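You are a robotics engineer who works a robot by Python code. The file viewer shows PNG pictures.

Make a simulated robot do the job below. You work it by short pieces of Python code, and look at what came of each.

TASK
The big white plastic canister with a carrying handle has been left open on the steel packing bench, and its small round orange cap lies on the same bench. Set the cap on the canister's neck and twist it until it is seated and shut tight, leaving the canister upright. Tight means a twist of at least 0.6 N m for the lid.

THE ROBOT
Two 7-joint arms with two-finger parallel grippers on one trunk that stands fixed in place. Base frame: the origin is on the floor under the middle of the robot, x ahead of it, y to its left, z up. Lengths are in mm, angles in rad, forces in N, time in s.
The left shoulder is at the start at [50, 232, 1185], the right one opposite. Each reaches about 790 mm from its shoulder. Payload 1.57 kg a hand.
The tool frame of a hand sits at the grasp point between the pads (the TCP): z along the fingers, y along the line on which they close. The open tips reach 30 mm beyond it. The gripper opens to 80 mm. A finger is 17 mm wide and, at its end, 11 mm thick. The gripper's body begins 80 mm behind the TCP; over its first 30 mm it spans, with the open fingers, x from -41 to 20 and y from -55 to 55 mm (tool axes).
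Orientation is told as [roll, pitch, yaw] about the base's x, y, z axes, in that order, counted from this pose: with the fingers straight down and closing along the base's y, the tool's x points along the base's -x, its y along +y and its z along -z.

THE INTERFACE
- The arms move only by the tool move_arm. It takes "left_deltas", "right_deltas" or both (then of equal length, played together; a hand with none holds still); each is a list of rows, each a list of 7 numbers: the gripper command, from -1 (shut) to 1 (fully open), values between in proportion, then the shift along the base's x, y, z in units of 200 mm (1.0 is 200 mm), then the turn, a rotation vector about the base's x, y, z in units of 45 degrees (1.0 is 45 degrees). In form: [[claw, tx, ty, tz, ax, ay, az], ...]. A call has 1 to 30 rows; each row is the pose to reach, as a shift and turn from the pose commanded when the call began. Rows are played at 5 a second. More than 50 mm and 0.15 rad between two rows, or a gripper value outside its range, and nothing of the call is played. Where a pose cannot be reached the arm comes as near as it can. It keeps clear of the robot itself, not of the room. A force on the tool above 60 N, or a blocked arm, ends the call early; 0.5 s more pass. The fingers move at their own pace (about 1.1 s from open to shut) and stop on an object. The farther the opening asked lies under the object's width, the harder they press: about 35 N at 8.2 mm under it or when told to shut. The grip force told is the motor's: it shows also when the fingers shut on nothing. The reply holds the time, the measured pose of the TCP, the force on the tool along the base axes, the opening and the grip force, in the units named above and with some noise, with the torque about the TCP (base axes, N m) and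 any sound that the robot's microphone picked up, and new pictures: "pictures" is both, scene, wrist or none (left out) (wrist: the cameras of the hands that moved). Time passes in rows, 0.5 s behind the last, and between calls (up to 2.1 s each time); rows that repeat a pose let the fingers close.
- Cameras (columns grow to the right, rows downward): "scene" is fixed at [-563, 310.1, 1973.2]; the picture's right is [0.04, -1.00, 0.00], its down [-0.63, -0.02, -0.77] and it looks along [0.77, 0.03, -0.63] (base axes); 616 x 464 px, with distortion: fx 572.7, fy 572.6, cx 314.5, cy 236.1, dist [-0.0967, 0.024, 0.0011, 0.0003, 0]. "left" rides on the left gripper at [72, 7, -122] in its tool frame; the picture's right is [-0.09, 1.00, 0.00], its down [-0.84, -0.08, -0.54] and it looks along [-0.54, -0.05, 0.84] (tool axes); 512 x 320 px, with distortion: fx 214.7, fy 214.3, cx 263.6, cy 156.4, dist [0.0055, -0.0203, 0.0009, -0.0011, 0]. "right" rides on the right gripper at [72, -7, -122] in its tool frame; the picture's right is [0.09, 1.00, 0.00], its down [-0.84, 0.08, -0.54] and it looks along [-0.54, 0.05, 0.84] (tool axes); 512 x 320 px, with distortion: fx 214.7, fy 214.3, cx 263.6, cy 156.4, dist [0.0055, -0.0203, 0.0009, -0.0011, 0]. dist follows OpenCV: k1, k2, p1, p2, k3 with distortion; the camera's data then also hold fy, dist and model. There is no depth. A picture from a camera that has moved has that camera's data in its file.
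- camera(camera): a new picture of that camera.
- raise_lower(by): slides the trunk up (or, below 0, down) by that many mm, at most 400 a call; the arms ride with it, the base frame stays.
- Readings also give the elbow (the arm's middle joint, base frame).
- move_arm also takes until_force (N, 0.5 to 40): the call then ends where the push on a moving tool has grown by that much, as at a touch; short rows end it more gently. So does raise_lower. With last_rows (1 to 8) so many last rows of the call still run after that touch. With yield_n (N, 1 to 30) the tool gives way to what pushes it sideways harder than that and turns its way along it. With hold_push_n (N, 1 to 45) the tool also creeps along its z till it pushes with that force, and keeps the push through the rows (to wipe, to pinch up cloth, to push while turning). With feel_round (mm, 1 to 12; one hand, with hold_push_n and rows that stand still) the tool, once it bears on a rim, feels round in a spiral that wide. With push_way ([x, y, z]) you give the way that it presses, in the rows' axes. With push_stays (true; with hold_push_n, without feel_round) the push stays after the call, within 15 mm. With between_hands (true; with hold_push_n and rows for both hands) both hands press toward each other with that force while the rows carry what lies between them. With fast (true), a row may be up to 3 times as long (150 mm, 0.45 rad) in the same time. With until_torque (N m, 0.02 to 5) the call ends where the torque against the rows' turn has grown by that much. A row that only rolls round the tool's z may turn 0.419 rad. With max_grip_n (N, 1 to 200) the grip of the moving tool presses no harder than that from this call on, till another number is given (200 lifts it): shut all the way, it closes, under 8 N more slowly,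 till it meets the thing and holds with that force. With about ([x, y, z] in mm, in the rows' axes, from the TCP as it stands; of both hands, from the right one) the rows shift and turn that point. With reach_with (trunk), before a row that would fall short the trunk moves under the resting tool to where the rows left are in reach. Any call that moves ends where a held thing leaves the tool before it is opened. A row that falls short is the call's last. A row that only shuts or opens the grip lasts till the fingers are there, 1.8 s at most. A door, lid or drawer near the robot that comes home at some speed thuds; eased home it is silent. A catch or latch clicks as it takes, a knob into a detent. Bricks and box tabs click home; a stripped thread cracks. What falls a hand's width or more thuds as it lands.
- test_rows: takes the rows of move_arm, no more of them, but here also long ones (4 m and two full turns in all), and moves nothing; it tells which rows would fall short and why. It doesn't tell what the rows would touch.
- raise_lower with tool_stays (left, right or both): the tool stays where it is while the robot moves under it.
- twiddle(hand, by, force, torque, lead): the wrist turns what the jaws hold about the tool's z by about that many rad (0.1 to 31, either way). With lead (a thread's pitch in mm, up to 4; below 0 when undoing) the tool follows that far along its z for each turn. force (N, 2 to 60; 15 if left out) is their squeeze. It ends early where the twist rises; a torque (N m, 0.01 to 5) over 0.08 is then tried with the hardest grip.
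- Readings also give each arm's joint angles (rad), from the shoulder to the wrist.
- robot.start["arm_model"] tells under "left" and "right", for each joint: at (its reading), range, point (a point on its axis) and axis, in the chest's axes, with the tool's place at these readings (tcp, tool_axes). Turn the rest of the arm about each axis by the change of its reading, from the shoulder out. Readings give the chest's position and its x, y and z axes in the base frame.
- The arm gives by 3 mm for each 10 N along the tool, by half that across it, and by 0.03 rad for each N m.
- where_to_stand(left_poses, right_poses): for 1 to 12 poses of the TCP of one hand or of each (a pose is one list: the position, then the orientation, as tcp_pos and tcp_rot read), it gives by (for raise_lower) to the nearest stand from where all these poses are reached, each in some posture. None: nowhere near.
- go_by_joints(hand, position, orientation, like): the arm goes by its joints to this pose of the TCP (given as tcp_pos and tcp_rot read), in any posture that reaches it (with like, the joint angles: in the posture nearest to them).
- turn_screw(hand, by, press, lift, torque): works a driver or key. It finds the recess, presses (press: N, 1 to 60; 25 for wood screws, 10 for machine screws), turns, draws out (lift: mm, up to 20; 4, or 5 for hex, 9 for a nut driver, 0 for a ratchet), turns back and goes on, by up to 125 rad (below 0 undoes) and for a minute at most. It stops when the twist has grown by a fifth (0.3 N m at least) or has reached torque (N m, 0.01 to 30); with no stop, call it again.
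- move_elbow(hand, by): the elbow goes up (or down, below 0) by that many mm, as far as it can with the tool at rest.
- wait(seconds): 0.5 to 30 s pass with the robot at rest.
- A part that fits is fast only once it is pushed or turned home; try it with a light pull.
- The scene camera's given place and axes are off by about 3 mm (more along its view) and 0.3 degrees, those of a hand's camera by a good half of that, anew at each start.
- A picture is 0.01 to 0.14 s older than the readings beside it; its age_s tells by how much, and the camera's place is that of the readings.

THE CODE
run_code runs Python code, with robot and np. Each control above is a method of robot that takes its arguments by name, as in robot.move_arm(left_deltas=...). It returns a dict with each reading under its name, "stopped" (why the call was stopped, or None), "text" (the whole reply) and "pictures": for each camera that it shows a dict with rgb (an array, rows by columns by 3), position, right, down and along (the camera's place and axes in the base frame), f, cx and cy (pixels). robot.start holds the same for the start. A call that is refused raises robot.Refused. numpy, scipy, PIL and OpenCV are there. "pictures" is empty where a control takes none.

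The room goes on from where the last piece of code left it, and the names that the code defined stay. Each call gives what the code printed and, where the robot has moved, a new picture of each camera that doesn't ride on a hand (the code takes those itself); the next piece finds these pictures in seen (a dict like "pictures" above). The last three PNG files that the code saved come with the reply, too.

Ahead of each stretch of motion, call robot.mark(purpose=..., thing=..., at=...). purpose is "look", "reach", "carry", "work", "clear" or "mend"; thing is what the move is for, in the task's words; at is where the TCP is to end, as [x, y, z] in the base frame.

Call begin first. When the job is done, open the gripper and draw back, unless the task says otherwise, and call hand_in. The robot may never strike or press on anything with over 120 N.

Request:
begin()

```text
The code runs in /workdir/runs/start0.
clock: 0.0
left_tcp_pos: [314.8, 476.9, 1332.1]
left_tcp_rot: [0.0, 0.0, 0.0]
left_contact_force: [0.1, 0.4, 0.3]
left_ft_torque: [-0.03, 0.0, 0.01]
left_finger_gap: 79.6
left_grasp_force: 0.0
left_joint angles: [2.417, -0.061, 1.431, 1.157, 0.801, 2.011, 1.801]
left_elbow: [247.2, 236.3, 1407.8]
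right_tcp_pos: [282.0, 44.7, 1373.7]
right_tcp_rot: [0.001, 0.001, -0.001]
right_contact_force: [-0.2, 0.1, 0.6]
right_ft_torque: [0.0, 0.02, 0.03]
right_finger_gap: 80.0
right_grasp_force: 0.0
right_joint angles: [2.69, -0.091, -1.716, 0.922, -0.482, 2.011, -1.95]
right_elbow: [182.1, -187.1, 1447.1]
trunk travel left (down, up): [-353.0, 89.0]
chest position: [-0.3, -0.6, 1184.3]
chest axes: [[1.0, 0.0002, 0.0], [-0.0002, 1.0, 0.0], [0.0, 0.0, 1.0]]
at 0 s; pictures: scene
```

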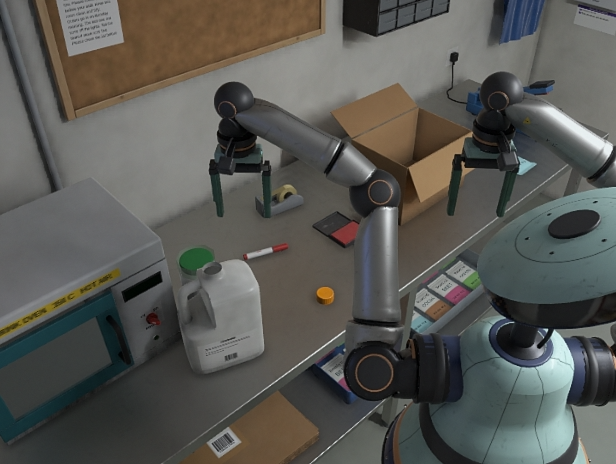

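```python
from PIL import Image
import cv2, json
print(robot.start.keys())
print(robot.start['arm_model'])
P={}
for c in ['scene','left','right']:
    r=robot.camera(camera=c)
    p=r['pictures'][c]; P[c]=p
    print(c,{k:v for k,v in p.items() if k!='rgb'})
    im=Image.fromarray(p['rgb'])
    if c=='scene': im=im.crop((150,210,390,400)).resize((1200,950),Image.BICUBIC)
    else: im=im.resize((1024,640),Image.BICUBIC)
    im.save(c+'.png')
```

```text
dict_keys(['stopped', 'text', 'clock', 'left_tcp_pos', 'left_tcp_rot', 'left_contact_force', 'left_ft_torque', 'left_finger_gap', 'left_grasp_force', 'left_joint angles', 'left_elbow', 'right_tcp_pos', 'right_tcp_rot', 'right_contact_force', 'right_ft_torque', 'right_finger_gap', 'right_grasp_force', 'right_joint angles', 'right_elbow', 'trunk travel left (down, up)', 'chest position', 'chest axes', 'pictures', 'arm_model'])
{'left': {'at': [2.41676, -0.06021, 1.43152, 1.15663, 0.80198, 2.00992, 1.80188], 'range': [[-1.15192, 2.96706], [-0.40143, 2.56563], [-2.56563, 2.56563], [0.03491, 2.51327], [-2.86234, 2.86234], [-2.00713, 2.00713], [-3.00197, 3.00197]], 'point': [[50.0, 167.7, 0.0], [50.0, 232.1, 0.0], [108.5, 226.8, 66.0], [243.6, 234.1, 222.8], [275.2, 305.4, 274.2], [315.4, 476.1, 356.7], [315.4, 476.1, 301.7]], 'axis': [[0.0, -1.0, 0.0], [-0.7486, 0.0, 0.663], [-0.6618, 0.0602, -0.7472], [-0.7469, -0.1385, 0.6504], [-0.2075, -0.8807, -0.4258], [-0.9734, 0.2293, 0.0001], [-0.0001, -0.0008, 1.0]], 'slides': [False, False, False, False, False, False, False], 'tcp': [315.4, 476.2, 146.7], 'tool_axes': [[-1.0, 0.0003, -0.0001], [0.0003, 1.0, 0.0008], [0.0001, 0.0008, -1.0]]}, 'right': {'at': [2.69008, -0.09093, -1.71566, 0.92153, -0.48258, 2.00992, -1.94901], 'range': [[-1.15192, 2.96706], [-0.40143, 2.56563], [-2.56563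, 2.56563], [0.03491, 2.51327], [-2.86234, 2.86234], [-2.00713, 2.00713], [-3.00197, 3.00197]], 'point': [[50.0, -167.7, 0.0], [50.0, -232.1, 0.0], [88.4, -224.1, 79.2], [179.8, -185.6, 261.0], [216.2, -119.5, 316.0], [281.1, 43.2, 398.8], [281.1, 43.4, 343.8]], 'axis': [[0.0, -1.0, 0.0], [0.8998, 0.0, -0.4364], [0.4345, 0.0908, 0.8961], [-0.8961, 0.1438, 0.42], [0.335, 0.8398, 0.4272], [-0.9289, 0.3703, 0.0005], [0.0004, 0.0022, -1.0]], 'slides': [False, False, False, False, False, False, False], 'tcp': [281.2, 43.7, 188.8], 'tool_axes': [[-1.0, 0.0012, -0.0004], [0.0012, 1.0, 0.0022], [0.0004, 0.0022, -1.0]]}}
scene {'position': array([-563. ,  310.1, 1973.2]), 'right': array([ 0.0388, -0.9992,  0.    ]), 'down': array([-0.6341, -0.0246, -0.7729]), 'along': array([ 0.7723,  0.03  , -0.6346]), 'f': 572.7, 'cx': 314.5, 'cy': 236.1, 'fy': 572.6, 'dist': array([-0.0967,  0.024 ,  0.0011,  0.0003,  0.    ]), 'model': 'radial', 'age_s': 0.077}
left {'position': array([ 244.8,  482.4, 1452.6]), 'right': array([0.092 , 0.9957, 0.0034]), 'down': array([ 0.8369, -0.0791,  0.5414]), 'along': array([ 0.5395, -0.047 , -0.8408]), 'f': 214.7, 'cx': 263.6, 'cy': 156.4, 'fy': 214.3, 'dist': array([ 0.0055, -0.0203,  0.0009, -0.0011,  0.    ]), 'model': 'radial', 'age_s': 0.093}
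right {'position': array([ 208.7,   35.7, 1496.4]), 'right': array([-0.0906,  0.9958,  0.0019]), 'down': array([0.8369, 0.0751, 0.5423]), 'along': array([ 0.5399,  0.0506, -0.8403]), 'f': 214.7, 'cx': 263.6, 'cy': 156.4, 'fy': 214.3, 'dist': array([ 0.0055, -0.0203,  0.0009, -0.0011,  0.    ]), 'model': 'radial', 'age_s': 0.087}
at 0 s; pictures: scene.png, left.png, right.png
```

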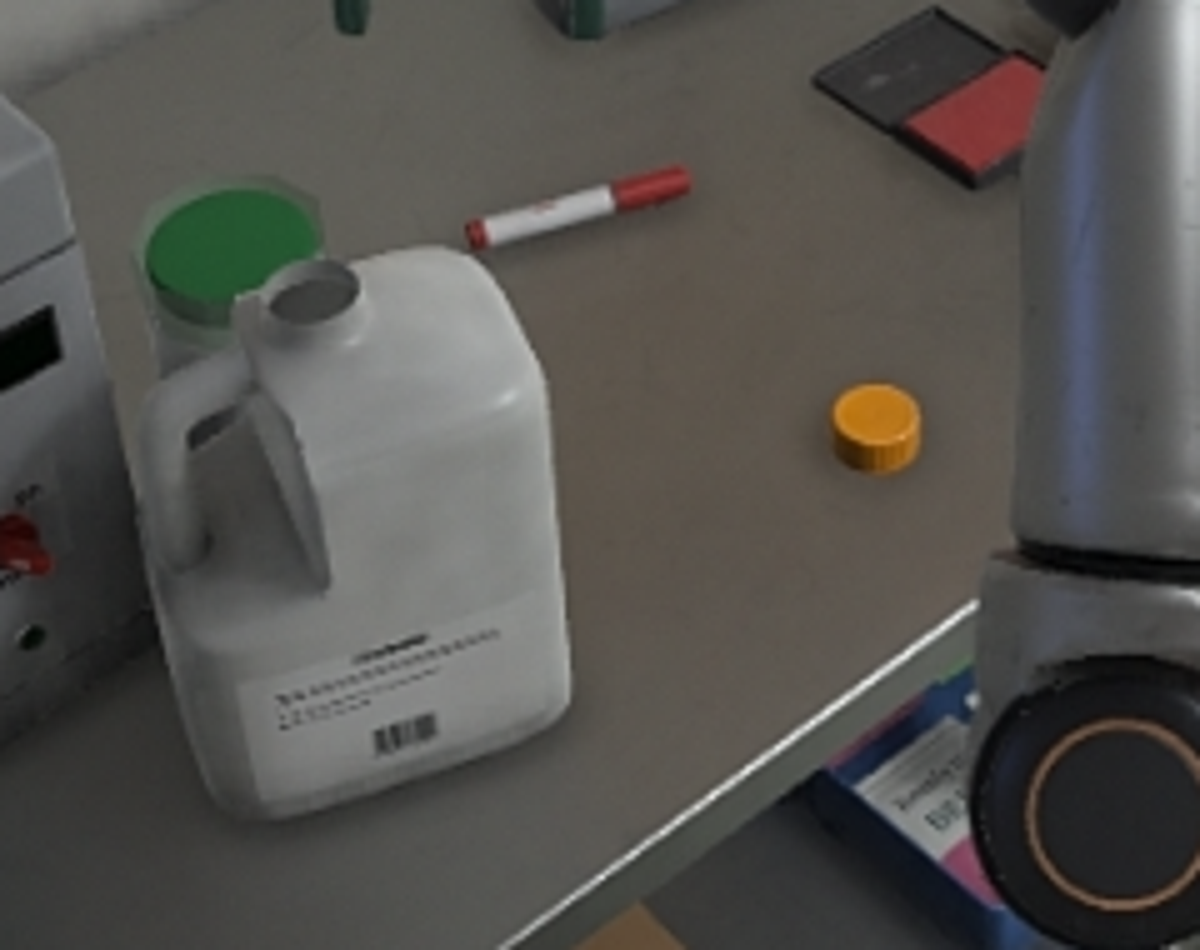

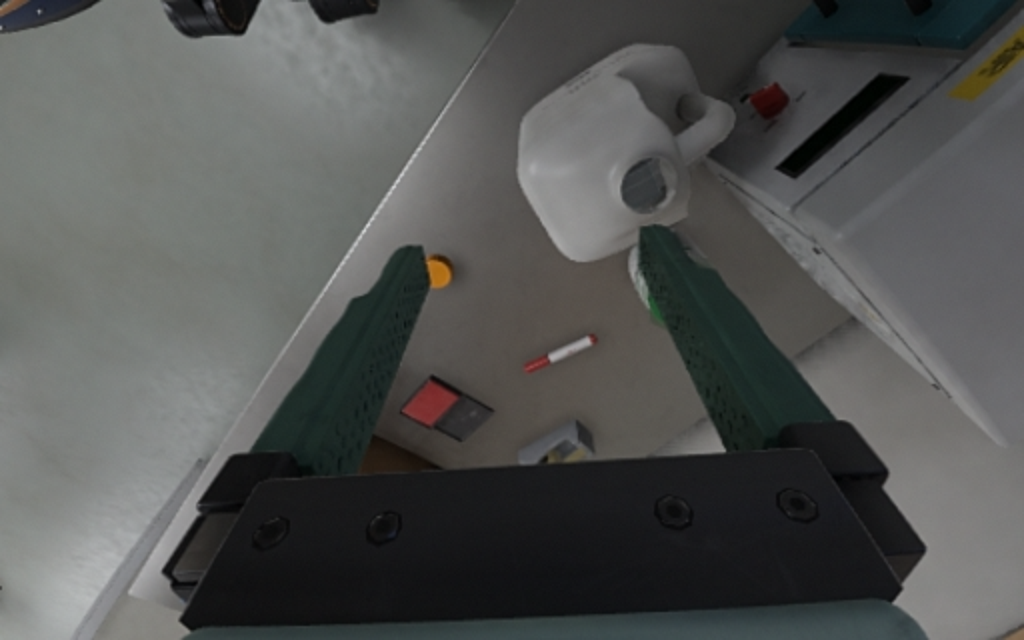

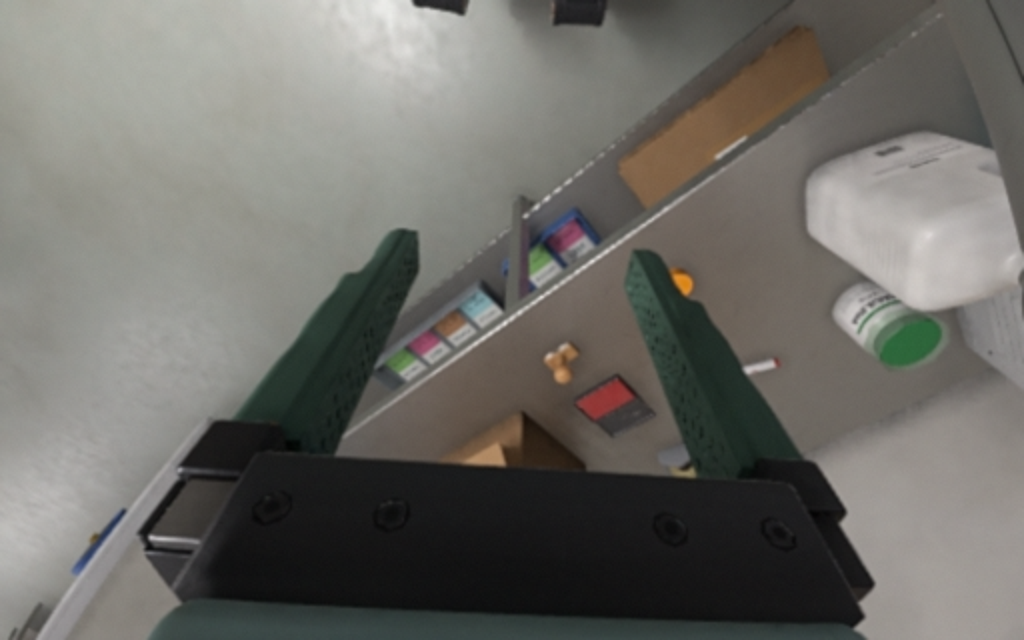

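```python
def K(p): return np.array([[p['f'],0,p['cx']],[0,p['fy'],p['cy']],[0,0,1]])
def Rm(p):
    M=np.stack([p['right'],p['down'],p['along']],1); U,_,V=np.linalg.svd(M); return U@V
def ray(p,u,v):
    x=cv2.undistortPoints(np.array([[[u,v]]],float),K(p),np.array(p['dist']))[0,0]
    d=Rm(p)@np.array([x[0],x[1],1]); return np.array(p['position'],float),d/np.linalg.norm(d)
def proj(p,X):
    X=np.atleast_2d(np.array(X,float)); c=(X-p['position'])@Rm(p)
    return cv2.projectPoints(c,np.zeros(3),np.zeros(3),K(p),np.array(p['dist']))[0][:,0]
def tri(*obs):
    A=np.zeros((3,3));b=np.zeros(3);rs=[ray(*o) for o in obs]
    for o,d in rs:
        M=np.eye(3)-np.outer(d,d);A+=M;b+=M@o
    X=np.linalg.solve(A,b)
    return X.round(1),[round(float(np.linalg.norm(np.cross(X-o,d))),1) for o,d in rs]
def atz(p,u,v,z):
    o,d=ray(p,u,v); return o+d*(z-o[2])/d[2]
def crop(p,box,s,name,marks=None):
    x0,y0,x1,y1=box
    im=Image.fromarray(p['rgb']).crop(box).resize(((x1-x0)*s,(y1-y0)*s),Image.BICUBIC)
    a=np.array(im)
    if marks is not None:
        for u,v in marks: cv2.circle(a,(int(round((u+.5-x0)*s)),int(round((v+.5-y0)*s))),1,(255,0,0),-1)
    Image.fromarray(a).save(name)
S=lambda x,y:(P['scene'],150+x/5-.5,210+y/5-.5)
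L=lambda x,y:(P['left'],x/2-.5,y/2-.5)
R=lambda x,y:(P['right'],x/2-.5,y/2-.5)
print('neck',tri(S(313,291),L(647,186)))
print('cap',tri(S(877,411),L(436,273),R(680,284)))
print('pen',tri(S(690,180),L(526,369)), tri(S(470,236),L(597,339),R(779,362)))
print('green',tri(S(234,245),R(912,342)))
print('pad',tri(S(975,180),L(433,377),R(617,375)), tri(S(815,80),L(493,411),R(654,412)))
crop(P['left'],(240,10,400,150),7,'a.png')
crop(P['right'],(380,40,512,200),6,'b.png')
crop(P['scene'],(170,240,270,340),10,'c.png')
```

```text
neck (array([ 346.6,  566.6, 1129.1]), [2.5, 2.5])
cap (array([528.4, 320.4, 878.9]), [5.8, 1.0, 4.8])
pen (array([723.5, 438. , 879.6]), [2.3, 2.3]) (array([687.3, 564.1, 858.7]), [3.7, 2.5, 2.4])
green (array([546.8, 664.2, 971.7]), [2.7, 2.7])
pad (array([750.4, 265.2, 855.3]), [6.9, 2.4, 4.6]) (array([847.1, 364.1, 853.1]), [7.9, 3.8, 4.9])
at 0 s; pictures: a.png, b.png, c.png
```

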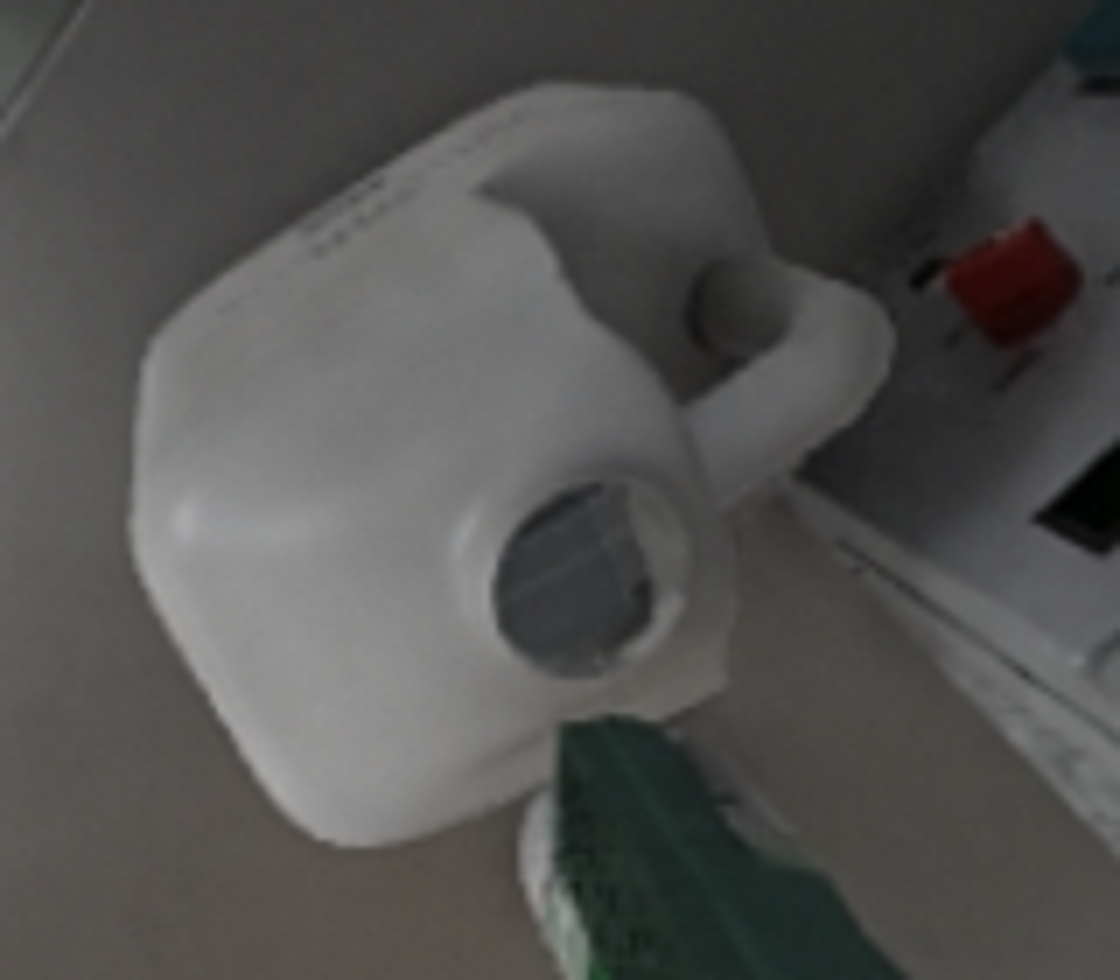

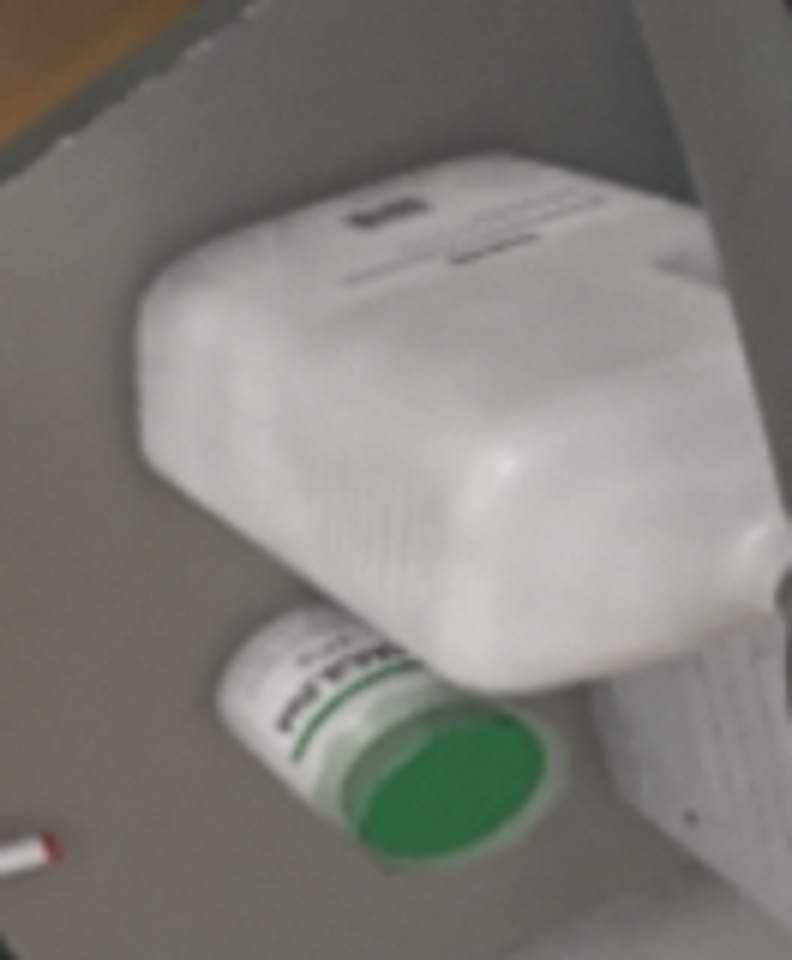

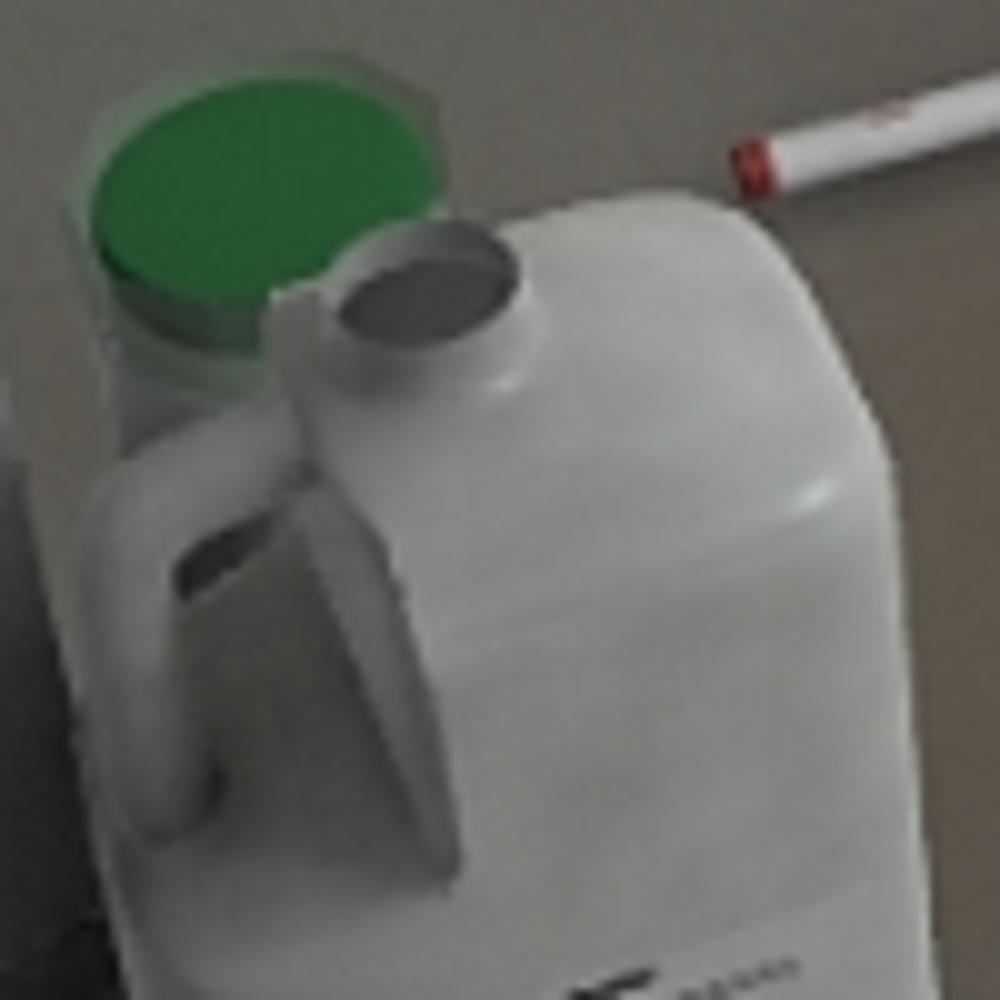

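```python
for n,(x,y) in dict(bl=(262,822),br=(545,735),br2=(570,700),bl2=(215,790)).items(): print(n,atz(*S(x,y),850).round())
print('notch',tri(S(325,590),(P['left'],240+478/7-.5,10+190/7-.5)))
print('handle knee',tri((P['scene'],170+13-.5,240+51-.5),(P['left'],240+850/7-.5,10+340/7-.5)))
print('barcode',tri(S(405,735),(P['right'],380+387/6-.5,40+214/6-.5)))
print('title',tri(S(390,650),(P['right'],380+493/6-.5,40+250/6-.5),(P['left'],240+342/7-.5,10+205/7-.5)))
print('oven corner',tri((P['scene'],161,239),L(842,238)))
print('edge',atz(*S(500,948),850).round(),atz(*S(975,603),850).round(),atz(*L(515,5),850).round(),atz(*L(300,325),850).round(),atz(*R(940,12),850).round(),atz(*R(350,430),850).round())
from scipy.spatial.transform import Rotation as Rot
def row(g,d,rv=(0,0,0)): return [float(g)]+[float(v)/200 for v in d]+[float(v)/(np.pi/4) for v in rv]
p0=np.array(robot.start['left_tcp_pos'])
for yaw0 in [0,0.8,1.2]:
  rows=[row(1,np.array([347,567,1150])-p0,(0,0,yaw0))]
  print(yaw0,robot.test_rows(left_deltas=rows)['text'])
rows=[row(1,np.array([347,567,1150])-p0,(0,0,a)) for a in np.arange(0,-6,-0.3)]
print(robot.test_rows(left_deltas=rows)['text'])
print(robot.test_rows(left_deltas=[row(1,np.array([528,320,885])-p0)])['text'])
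```

```text
bl [271. 614. 850.]
br [330. 483. 850.]
br2 [353. 473. 850.]
bl2 [289. 640. 850.]
notch (array([ 279.1,  563.3, 1010.7]), [2.4, 2.4])
handle knee (array([ 309.7,  630.6, 1092.7]), [1.7, 1.7])
barcode (array([291.6, 541.6, 891.4]), [2.8, 2.8])
title (array([286.4, 535.9, 960.9]), [6.7, 3.1, 5.9])
oven corner (array([ 375.3,  681.4, 1184.7]), [1.2, 1.2])
edge [205. 490. 850.] [425. 271. 850.] [211. 473. 850.] [617.  63. 850.] [121. 556. 850.] [ 957. -282.  850.]
0 every row is in reach
0.8 every row is in reach
1.2 every row is in reach
left hand would fall short: row 20 (row 20: joint 3, 7 at its end (1 is at the shoulder); short by 2.0 mm and 0.192 rad; another posture of the arm reaches the last pose; with reach_with the robot looks for a place from which the rows are in reach)
every row is in reach
at 0 s; pictures: scene
```

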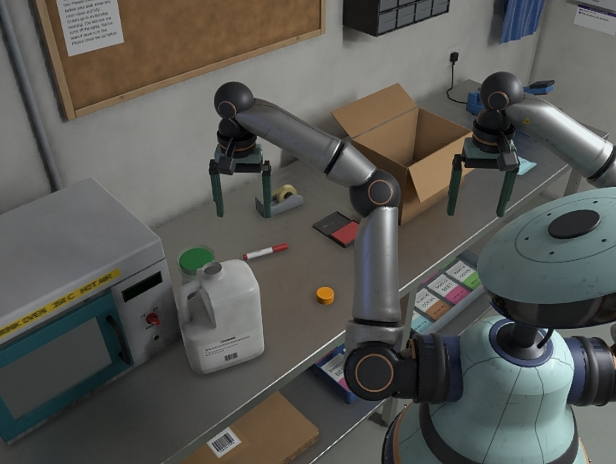

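```python
def show(r,h='left'):
    print('t',r['clock'],'stop',r['stopped'])
    for k in ['tcp_pos','tcp_rot','contact_force','ft_torque','finger_gap','grasp_force','joint angles']: print(' ',k,r[h+'_'+k])
def bez(pts,n):
    pts=[np.array(p,float) for p in pts]; out=[]
    for i in range(1,n+1):
        t=i/n; s=t*t*(3-2*t); q=list(pts)
        while len(q)>1: q=[a*(1-s)+b*s for a,b in zip(q,q[1:])]
        out.append((s,q[0]))
    return out
goal=np.array([526,321,965.])
path=bez([p0,[500,335,1220],goal],15)
rows=[row(1,q-p0) for s,q in path]
print(np.linalg.norm(np.diff([p0]+[q for s,q in path],axis=0),axis=1).max())
print(robot.test_rows(left_deltas=rows)['text'])
robot.mark(purpose='reach',thing='orange cap',at=[527,321,885])
r=robot.move_arm(left_deltas=rows); show(r)
P1=robot.camera(camera='left')['pictures']['left']; r1=r
crop(P1,(0,0,512,320),2,'a.png')
crop(P1,(200,40,340,160),7,'b.png')
```

```text
45.06324804871888
every row is in reach
t 4.1 stop None
  tcp_pos [526.1, 319.7, 964.6]
  tcp_rot [0.0, 0.002, 0.0]
  contact_force [0.3, -0.6, 1.0]
  ft_torque [0.01, 0.03, 0.0]
  finger_gap 79.6
  grasp_force 0.1
  joint angles [1.995, -0.284, 2.356, 1.309, 0.941, 1.115, 2.436]
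at 4 s; pictures: scene, a.png, b.png
```

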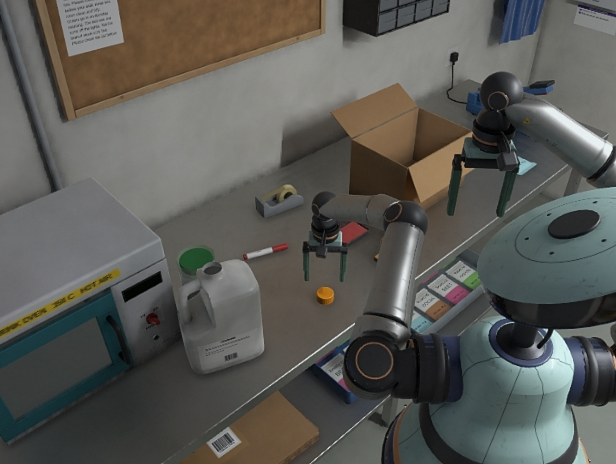

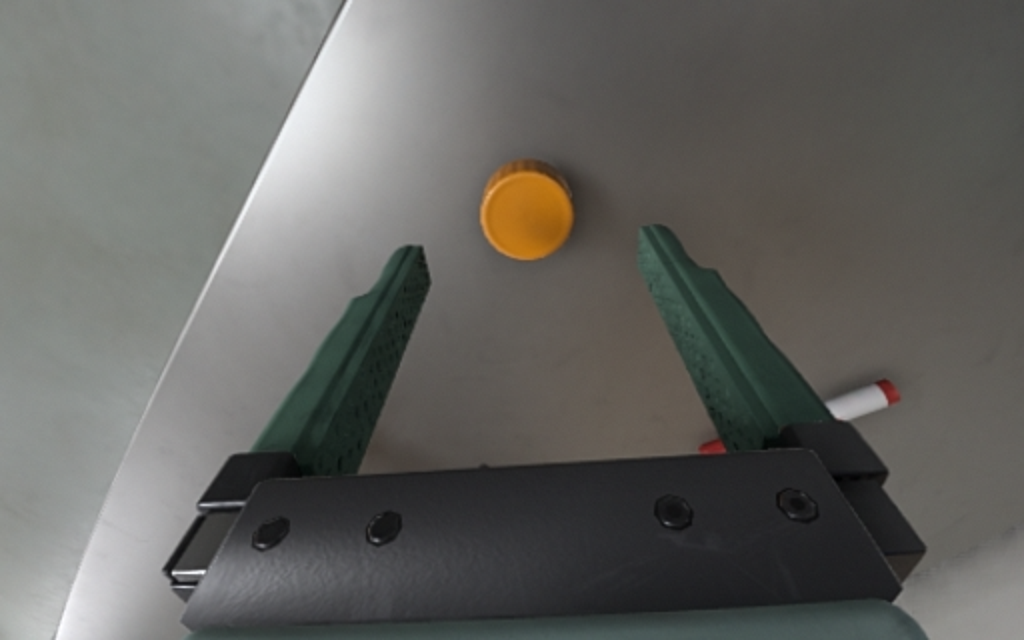

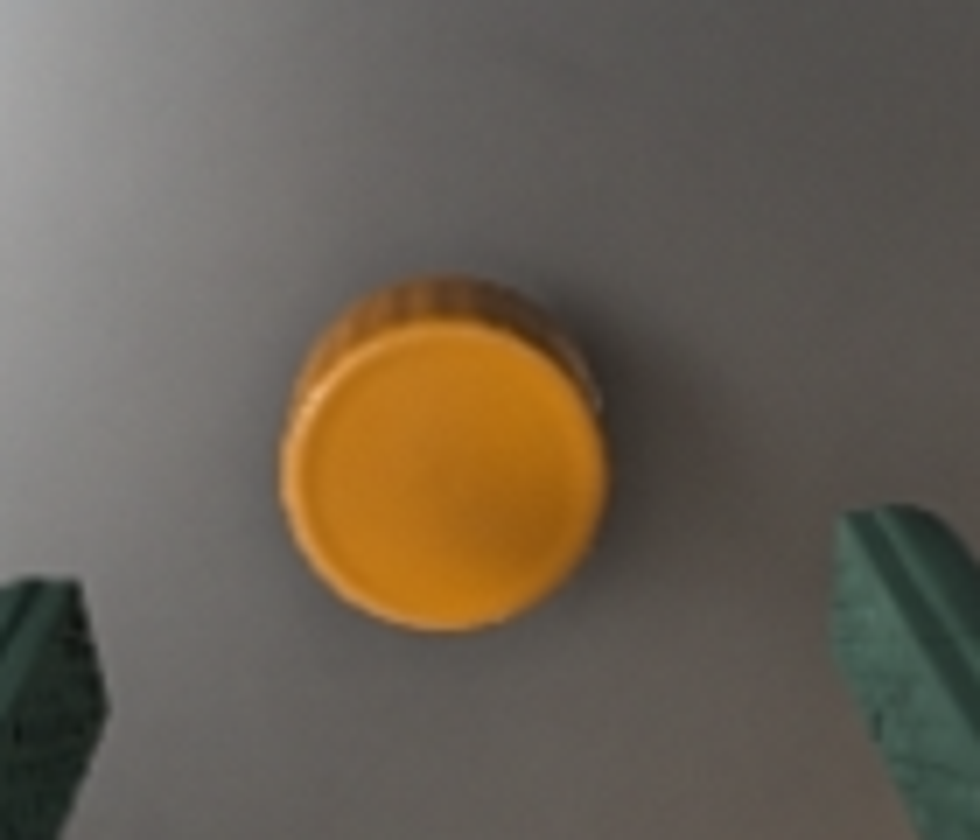

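```python
def avgpic(c,n=8):
    ps=[robot.camera(camera=c)['pictures'][c] for i in range(n)]
    p=dict(ps[0])
    for k in ['position','right','down','along']: p[k]=np.mean([q[k] for q in ps],0)
    p['rgb']=np.mean([q['rgb'].astype(float) for q in ps],0).round().astype(np.uint8)
    print(c,'sd',np.std([q['position'] for q in ps],0).round(2),np.std([q['along'] for q in ps],0).round(4))
    return p
P1=avgpic('left'); PS=avgpic('scene')
print(robot.camera(camera='left')['text'])
C=lambda p,box,s,x,y:(p,box[0]+x/s-.5,box[1]+y/s-.5)
B=lambda x,y:C(P1,(200,40),7,x,y)
print(P1['position'])
print('cap',tri(S(877,411),B(445,474)),tri(L(436,273),B(445,474)),tri(R(680,284),B(445,474)))
print('pen end',tri(C(P1,(0,0),2,896,389),L(597,339)),tri(C(P1,(0,0),2,896,389),S(470,236)),tri(C(P1,(0,0),2,896,389),R(779,362)))
def fitc(X):
    X=np.array(X)[:,:2];A=np.c_[2*X,np.ones(len(X))];s=np.linalg.lstsq(A,(X**2).sum(1),rcond=None)[0];rr=np.sqrt(s[2]+s[0]**2+s[1]**2)
    return s[:2].round(2),round(2*rr,2),np.std(np.linalg.norm(X-s[:2],axis=1)).round(2)
top=[(280,470),(610,475),(445,320),(445,632),(330,365),(560,362),(330,585),(560,588)]
for z in [865,870,875,880]: print(z,fitc([atz(*B(*t),z) for t in top]))
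for z in [840,845,850,855,860]: print(z,atz(*B(445,277),z).round(1), 'edge',[ (atz(*C(P1,(0,0),2,*e),z)[:2].sum()).round(1) for e in [(347,2),(57,638)]],[ (atz(*o,z)[:2].sum()).round(1) for o in [S(500,948),S(975,603),L(515,5),L(300,325),R(940,12),R(350,430)]])
crop(PS,(295,235,360,315),12,'a.png',proj(PS,[[526,320+45,935],[526,320-45,935]]))
crop(P1,(180,70,360,170),6,'b.png',proj(P1,[[526+a,320+b,935] for a in(-8.5,0,8.5) for b in (-40,40)]))
```

```text
left sd [0. 0. 0.] [0. 0. 0.]
scene sd [0. 0. 0.] [0. 0. 0.]
taken
[ 455.2  326.5 1085.5]
cap (array([525.8, 322. , 887.4]), [2.6, 2.6]) (array([530.2, 318.7, 874.4]), [0.5, 0.5]) (array([530.7, 319.2, 870.7]), [1.3, 1.3])
pen end (array([680.8, 560.8, 866.9]), [1.0, 1.0]) (array([686.2, 567.1, 861.1]), [0.6, 0.6]) (array([670.4, 548.6, 876.5]), [1.7, 1.7])
865 (array([535.72, 318.59]), np.float64(49.81), np.float64(0.18))
870 (array([533.89, 318.77]), np.float64(48.68), np.float64(0.17))
875 (array([532.07, 318.95]), np.float64(47.55), np.float64(0.17))
880 (array([530.24, 319.13]), np.float64(46.42), np.float64(0.16))
840 [510.9 320.8 840. ] edge [np.float64(676.4), np.float64(675.1)] [np.float64(704.1), np.float64(704.4), np.float64(683.0), np.float64(679.1), np.float64(682.8), np.float64(681.5)]
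845 [509.7 320.9 845. ] edge [np.float64(678.5), np.float64(677.2)] [np.float64(699.9), np.float64(700.1), np.float64(683.3), np.float64(679.5), np.float64(679.5), np.float64(678.1)]
850 [508.6 321.  850. ] edge [np.float64(680.7), np.float64(679.4)] [np.float64(695.6), np.float64(695.9), np.float64(683.7), np.float64(679.9), np.float64(676.2), np.float64(674.8)]
855 [507.5 321.1 855. ] edge [np.float64(682.8), np.float64(681.6)] [np.float64(691.4), np.float64(691.7), np.float64(684.0), np.float64(680.3), np.float64(672.8), np.float64(671.5)]
860 [506.3 321.2 860. ] edge [np.float64(684.9), np.float64(683.7)] [np.float64(687.2), np.float64(687.5), np.float64(684.4), np.float64(680.7), np.float64(669.5), np.float64(668.1)]
at 4 s; pictures: a.png, b.png
```

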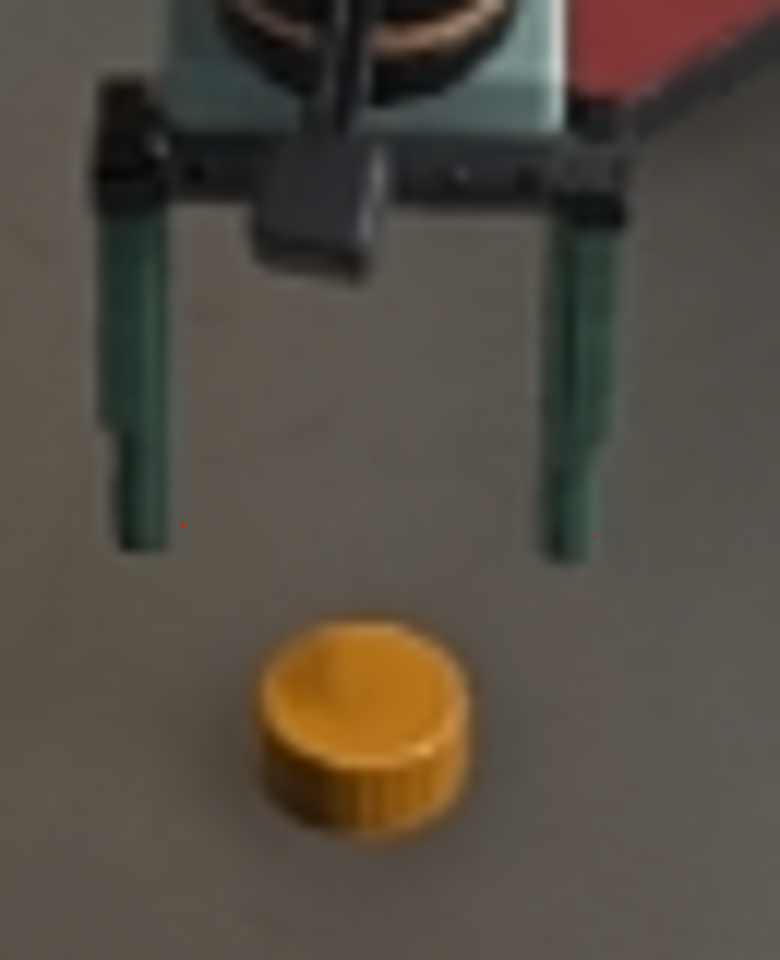

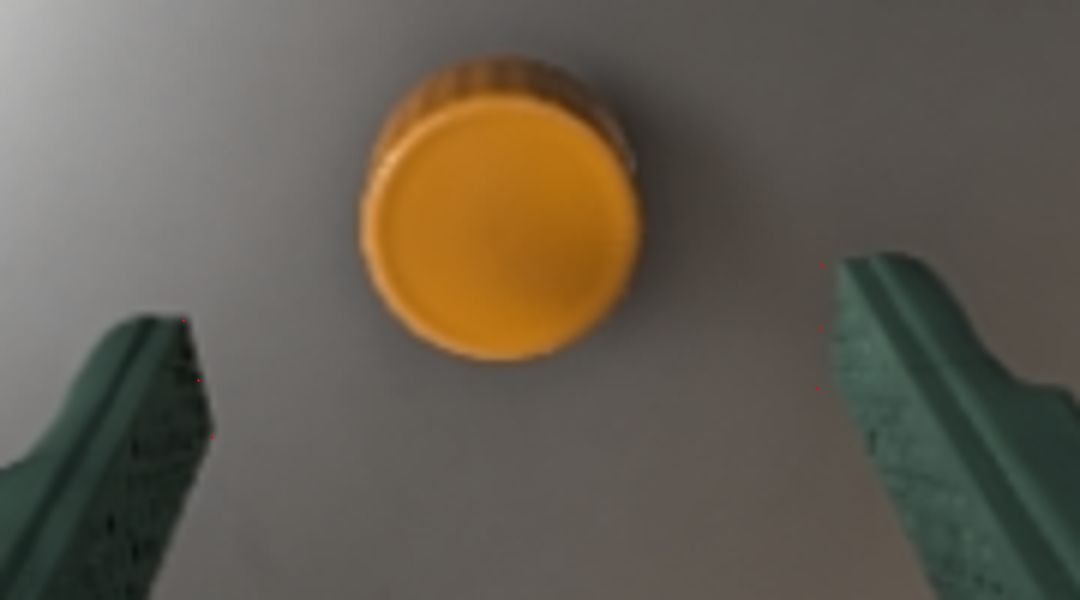

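```python
print(tri((PS,295+366/12-.5+3,235+694/12-.5-2),B(445,474)))
robot.mark(purpose='reach',thing='orange cap',at=[530.5,319,888])
d=np.array([4.3,-0.8,-76.5])
rows=[row(1-0.35*s,q) for s,q in bez([[0,0,0],d],6)]
r=robot.move_arm(left_deltas=rows); show(r); r2=r
P2=avgpic('left',4); print(P2['position'])
crop(P2,(180,70,360,200),6,'b.png')
```

```text
(array([523.7, 318. , 894.4]), [1.7, 1.7])
t 5.6 stop None
  tcp_pos [531.1, 321.0, 889.7]
  tcp_rot [0.0, 0.003, -0.003]
  contact_force [-0.8, 0.7, 4.7]
  ft_torque [-0.08, -0.03, -0.04]
  finger_gap 66.6
  grasp_force 0.0
  joint angles [1.833, -0.236, 2.398, 1.222, 0.979, 0.998, 2.445]
left sd [0. 0. 0.] [0. 0. 0.]
[ 460.8  327.8 1011.7]
at 6 s; pictures: scene, b.png
```

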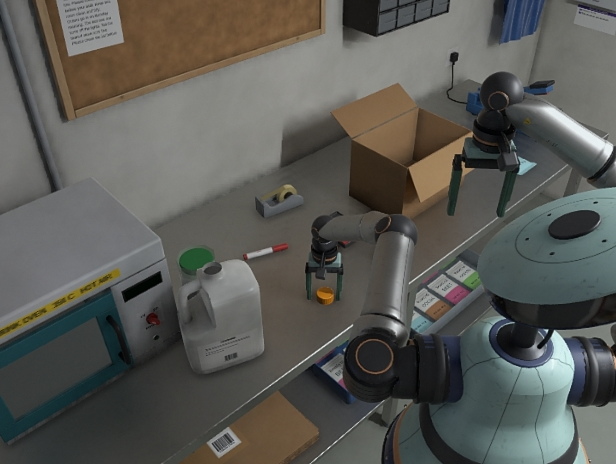

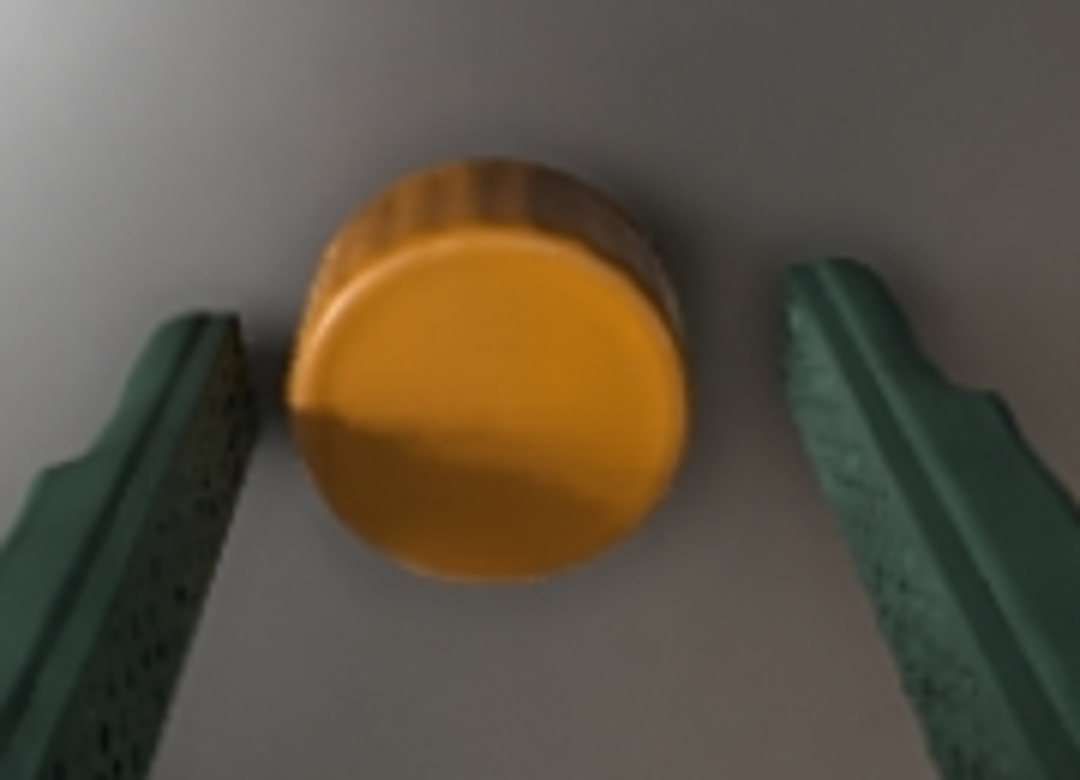

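```python
B2=lambda x,y:C(P2,(180,70),6,x,y)
top2=[(287,395),(691,405),(490,226),(490,582),(345,280),(630,275),(350,525),(630,532)]
for z in [875,880,884,888,892]: print(z,fitc([atz(*B(*t),z) for t in top]),fitc([atz(*B2(*t),z) for t in top2]))
print(atz(*B2(492,157),859.5),atz(*B(445,277),859.5))
print([atz(*B2(*t),859.5).round(1) for t in [(238,316),(260,425),(790,266),(786,380)]])
```

```text
875 (array([532.07, 318.95]), np.float64(47.55), np.float64(0.17)) (array([533.08, 319.25]), np.float64(47.93), np.float64(0.21))
880 (array([530.24, 319.13]), np.float64(46.42), np.float64(0.16)) (array([530.44, 319.56]), np.float64(46.17), np.float64(0.21))
884 (array([528.78, 319.27]), np.float64(45.52), np.float64(0.16)) (array([528.32, 319.81]), np.float64(44.77), np.float64(0.2))
888 (array([527.32, 319.42]), np.float64(44.62), np.float64(0.16)) (array([526.21, 320.06]), np.float64(43.37), np.float64(0.19))
892 (array([525.86, 319.56]), np.float64(43.71), np.float64(0.15)) (array([524.09, 320.31]), np.float64(41.97), np.float64(0.19))
[506.41476879 321.88055538 859.5       ] [506.45793851 321.2195546  859.5       ]
[array([523.7, 287.7, 859.5]), array([539.5, 287.4, 859.5]), array([523.4, 357.5, 859.5]), array([539.2, 357.4, 859.5])]
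at 6 s; pictures: none, as the robot has not moved
```

```python
robot.mark(purpose='reach',thing='orange cap',at=[529,318.5,893])
d=np.array([-1.8,-1.8,4.6])
r=robot.move_arm(left_deltas=[row(0.55,d),row(-1,d)]); show(r); r3=r
P3=avgpic('left',4); print(P3['position'])
crop(P3,(180,70,360,200),6,'b.png')
```

```text
t 6.8 stop None
  tcp_pos [530.0, 319.5, 891.1]
  tcp_rot [-0.001, 0.001, -0.001]
  contact_force [-0.7, -1.0, 0.1]
  ft_torque [0.01, -0.01, -0.04]
  finger_gap 46.7
  grasp_force 34.7
  joint angles [1.843, -0.246, 2.402, 1.243, 0.986, 0.995, 2.438]
left sd [0. 0. 0.] [0. 0. 0.]
[ 459.8  326.1 1012.8]
at 7 s; pictures: scene, b.png
```

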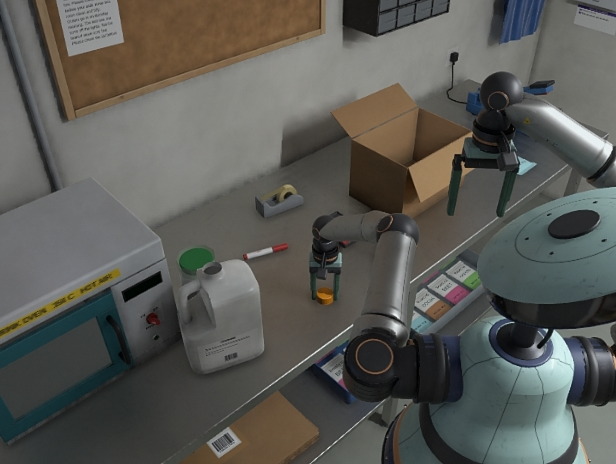

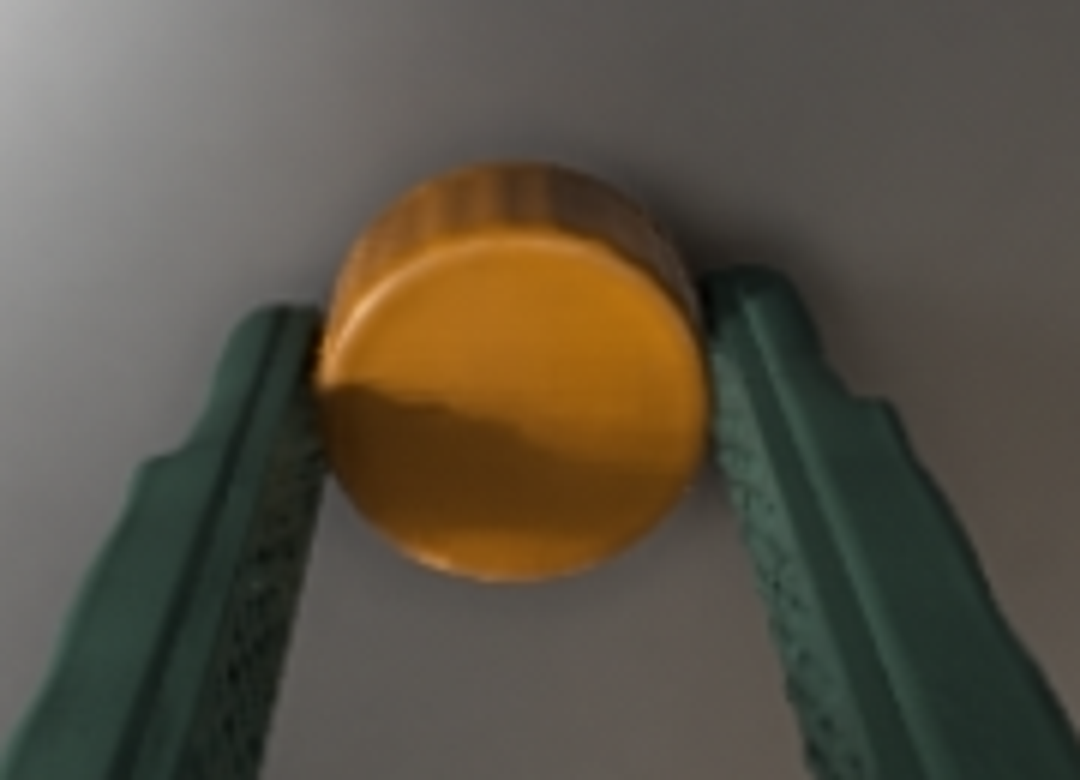

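```python
a=np.array([529.7,319.2,891.8])
path=bez([a,[525,325,1120],[470,410,1250],[388,545,1222]],16)
rows=[row(-1,q-a,(0,0,0.45*s*s)) for s,q in path]
print(np.linalg.norm(np.diff([a]+[q for s,q in path],axis=0),axis=1).max())
t=robot.test_rows(left_deltas=rows)['text'];print(t)
n=16
while np.linalg.norm(np.diff([a]+[q for s,q in path],axis=0),axis=1).max()>48:
    n+=1; path=bez([a,[525,325,1120],[470,410,1250],[388,545,1222]],n)
rows=[row(-1,q-a,(0,0,0.45*s*s)) for s,q in path]
assert 'every row' in t
robot.mark(purpose='carry',thing='orange cap',at=[347,565,1160])
r=robot.move_arm(left_deltas=rows); show(r); r4=r
P4=avgpic('left',6); PS4=avgpic('scene',6); print(P4['position'])
crop(P4,(0,0,512,320),2,'a.png')
crop(P4,(220,10,380,180),6,'b.png')
crop(PS4,(180,190,270,300),9,'c.png')
```

```text
45.31960358449501
every row is in reach
t 10.5 stop None
  tcp_pos [386.7, 543.5, 1223.4]
  tcp_rot [0.006, 0.002, 0.453]
  contact_force [1.1, 0.1, 0.2]
  ft_torque [0.01, 0.02, -0.04]
  finger_gap 46.7
  grasp_force 35.1
  joint angles [2.405, 0.157, 1.904, 1.045, 0.637, 1.649, 2.498]
left sd [0. 0. 0.] [0. 0. 0.]
scene sd [0. 0. 0.] [0. 0. 0.]
[ 322.2  518.6 1345. ]
at 10 s; pictures: scene, a.png, b.png, c.png
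```

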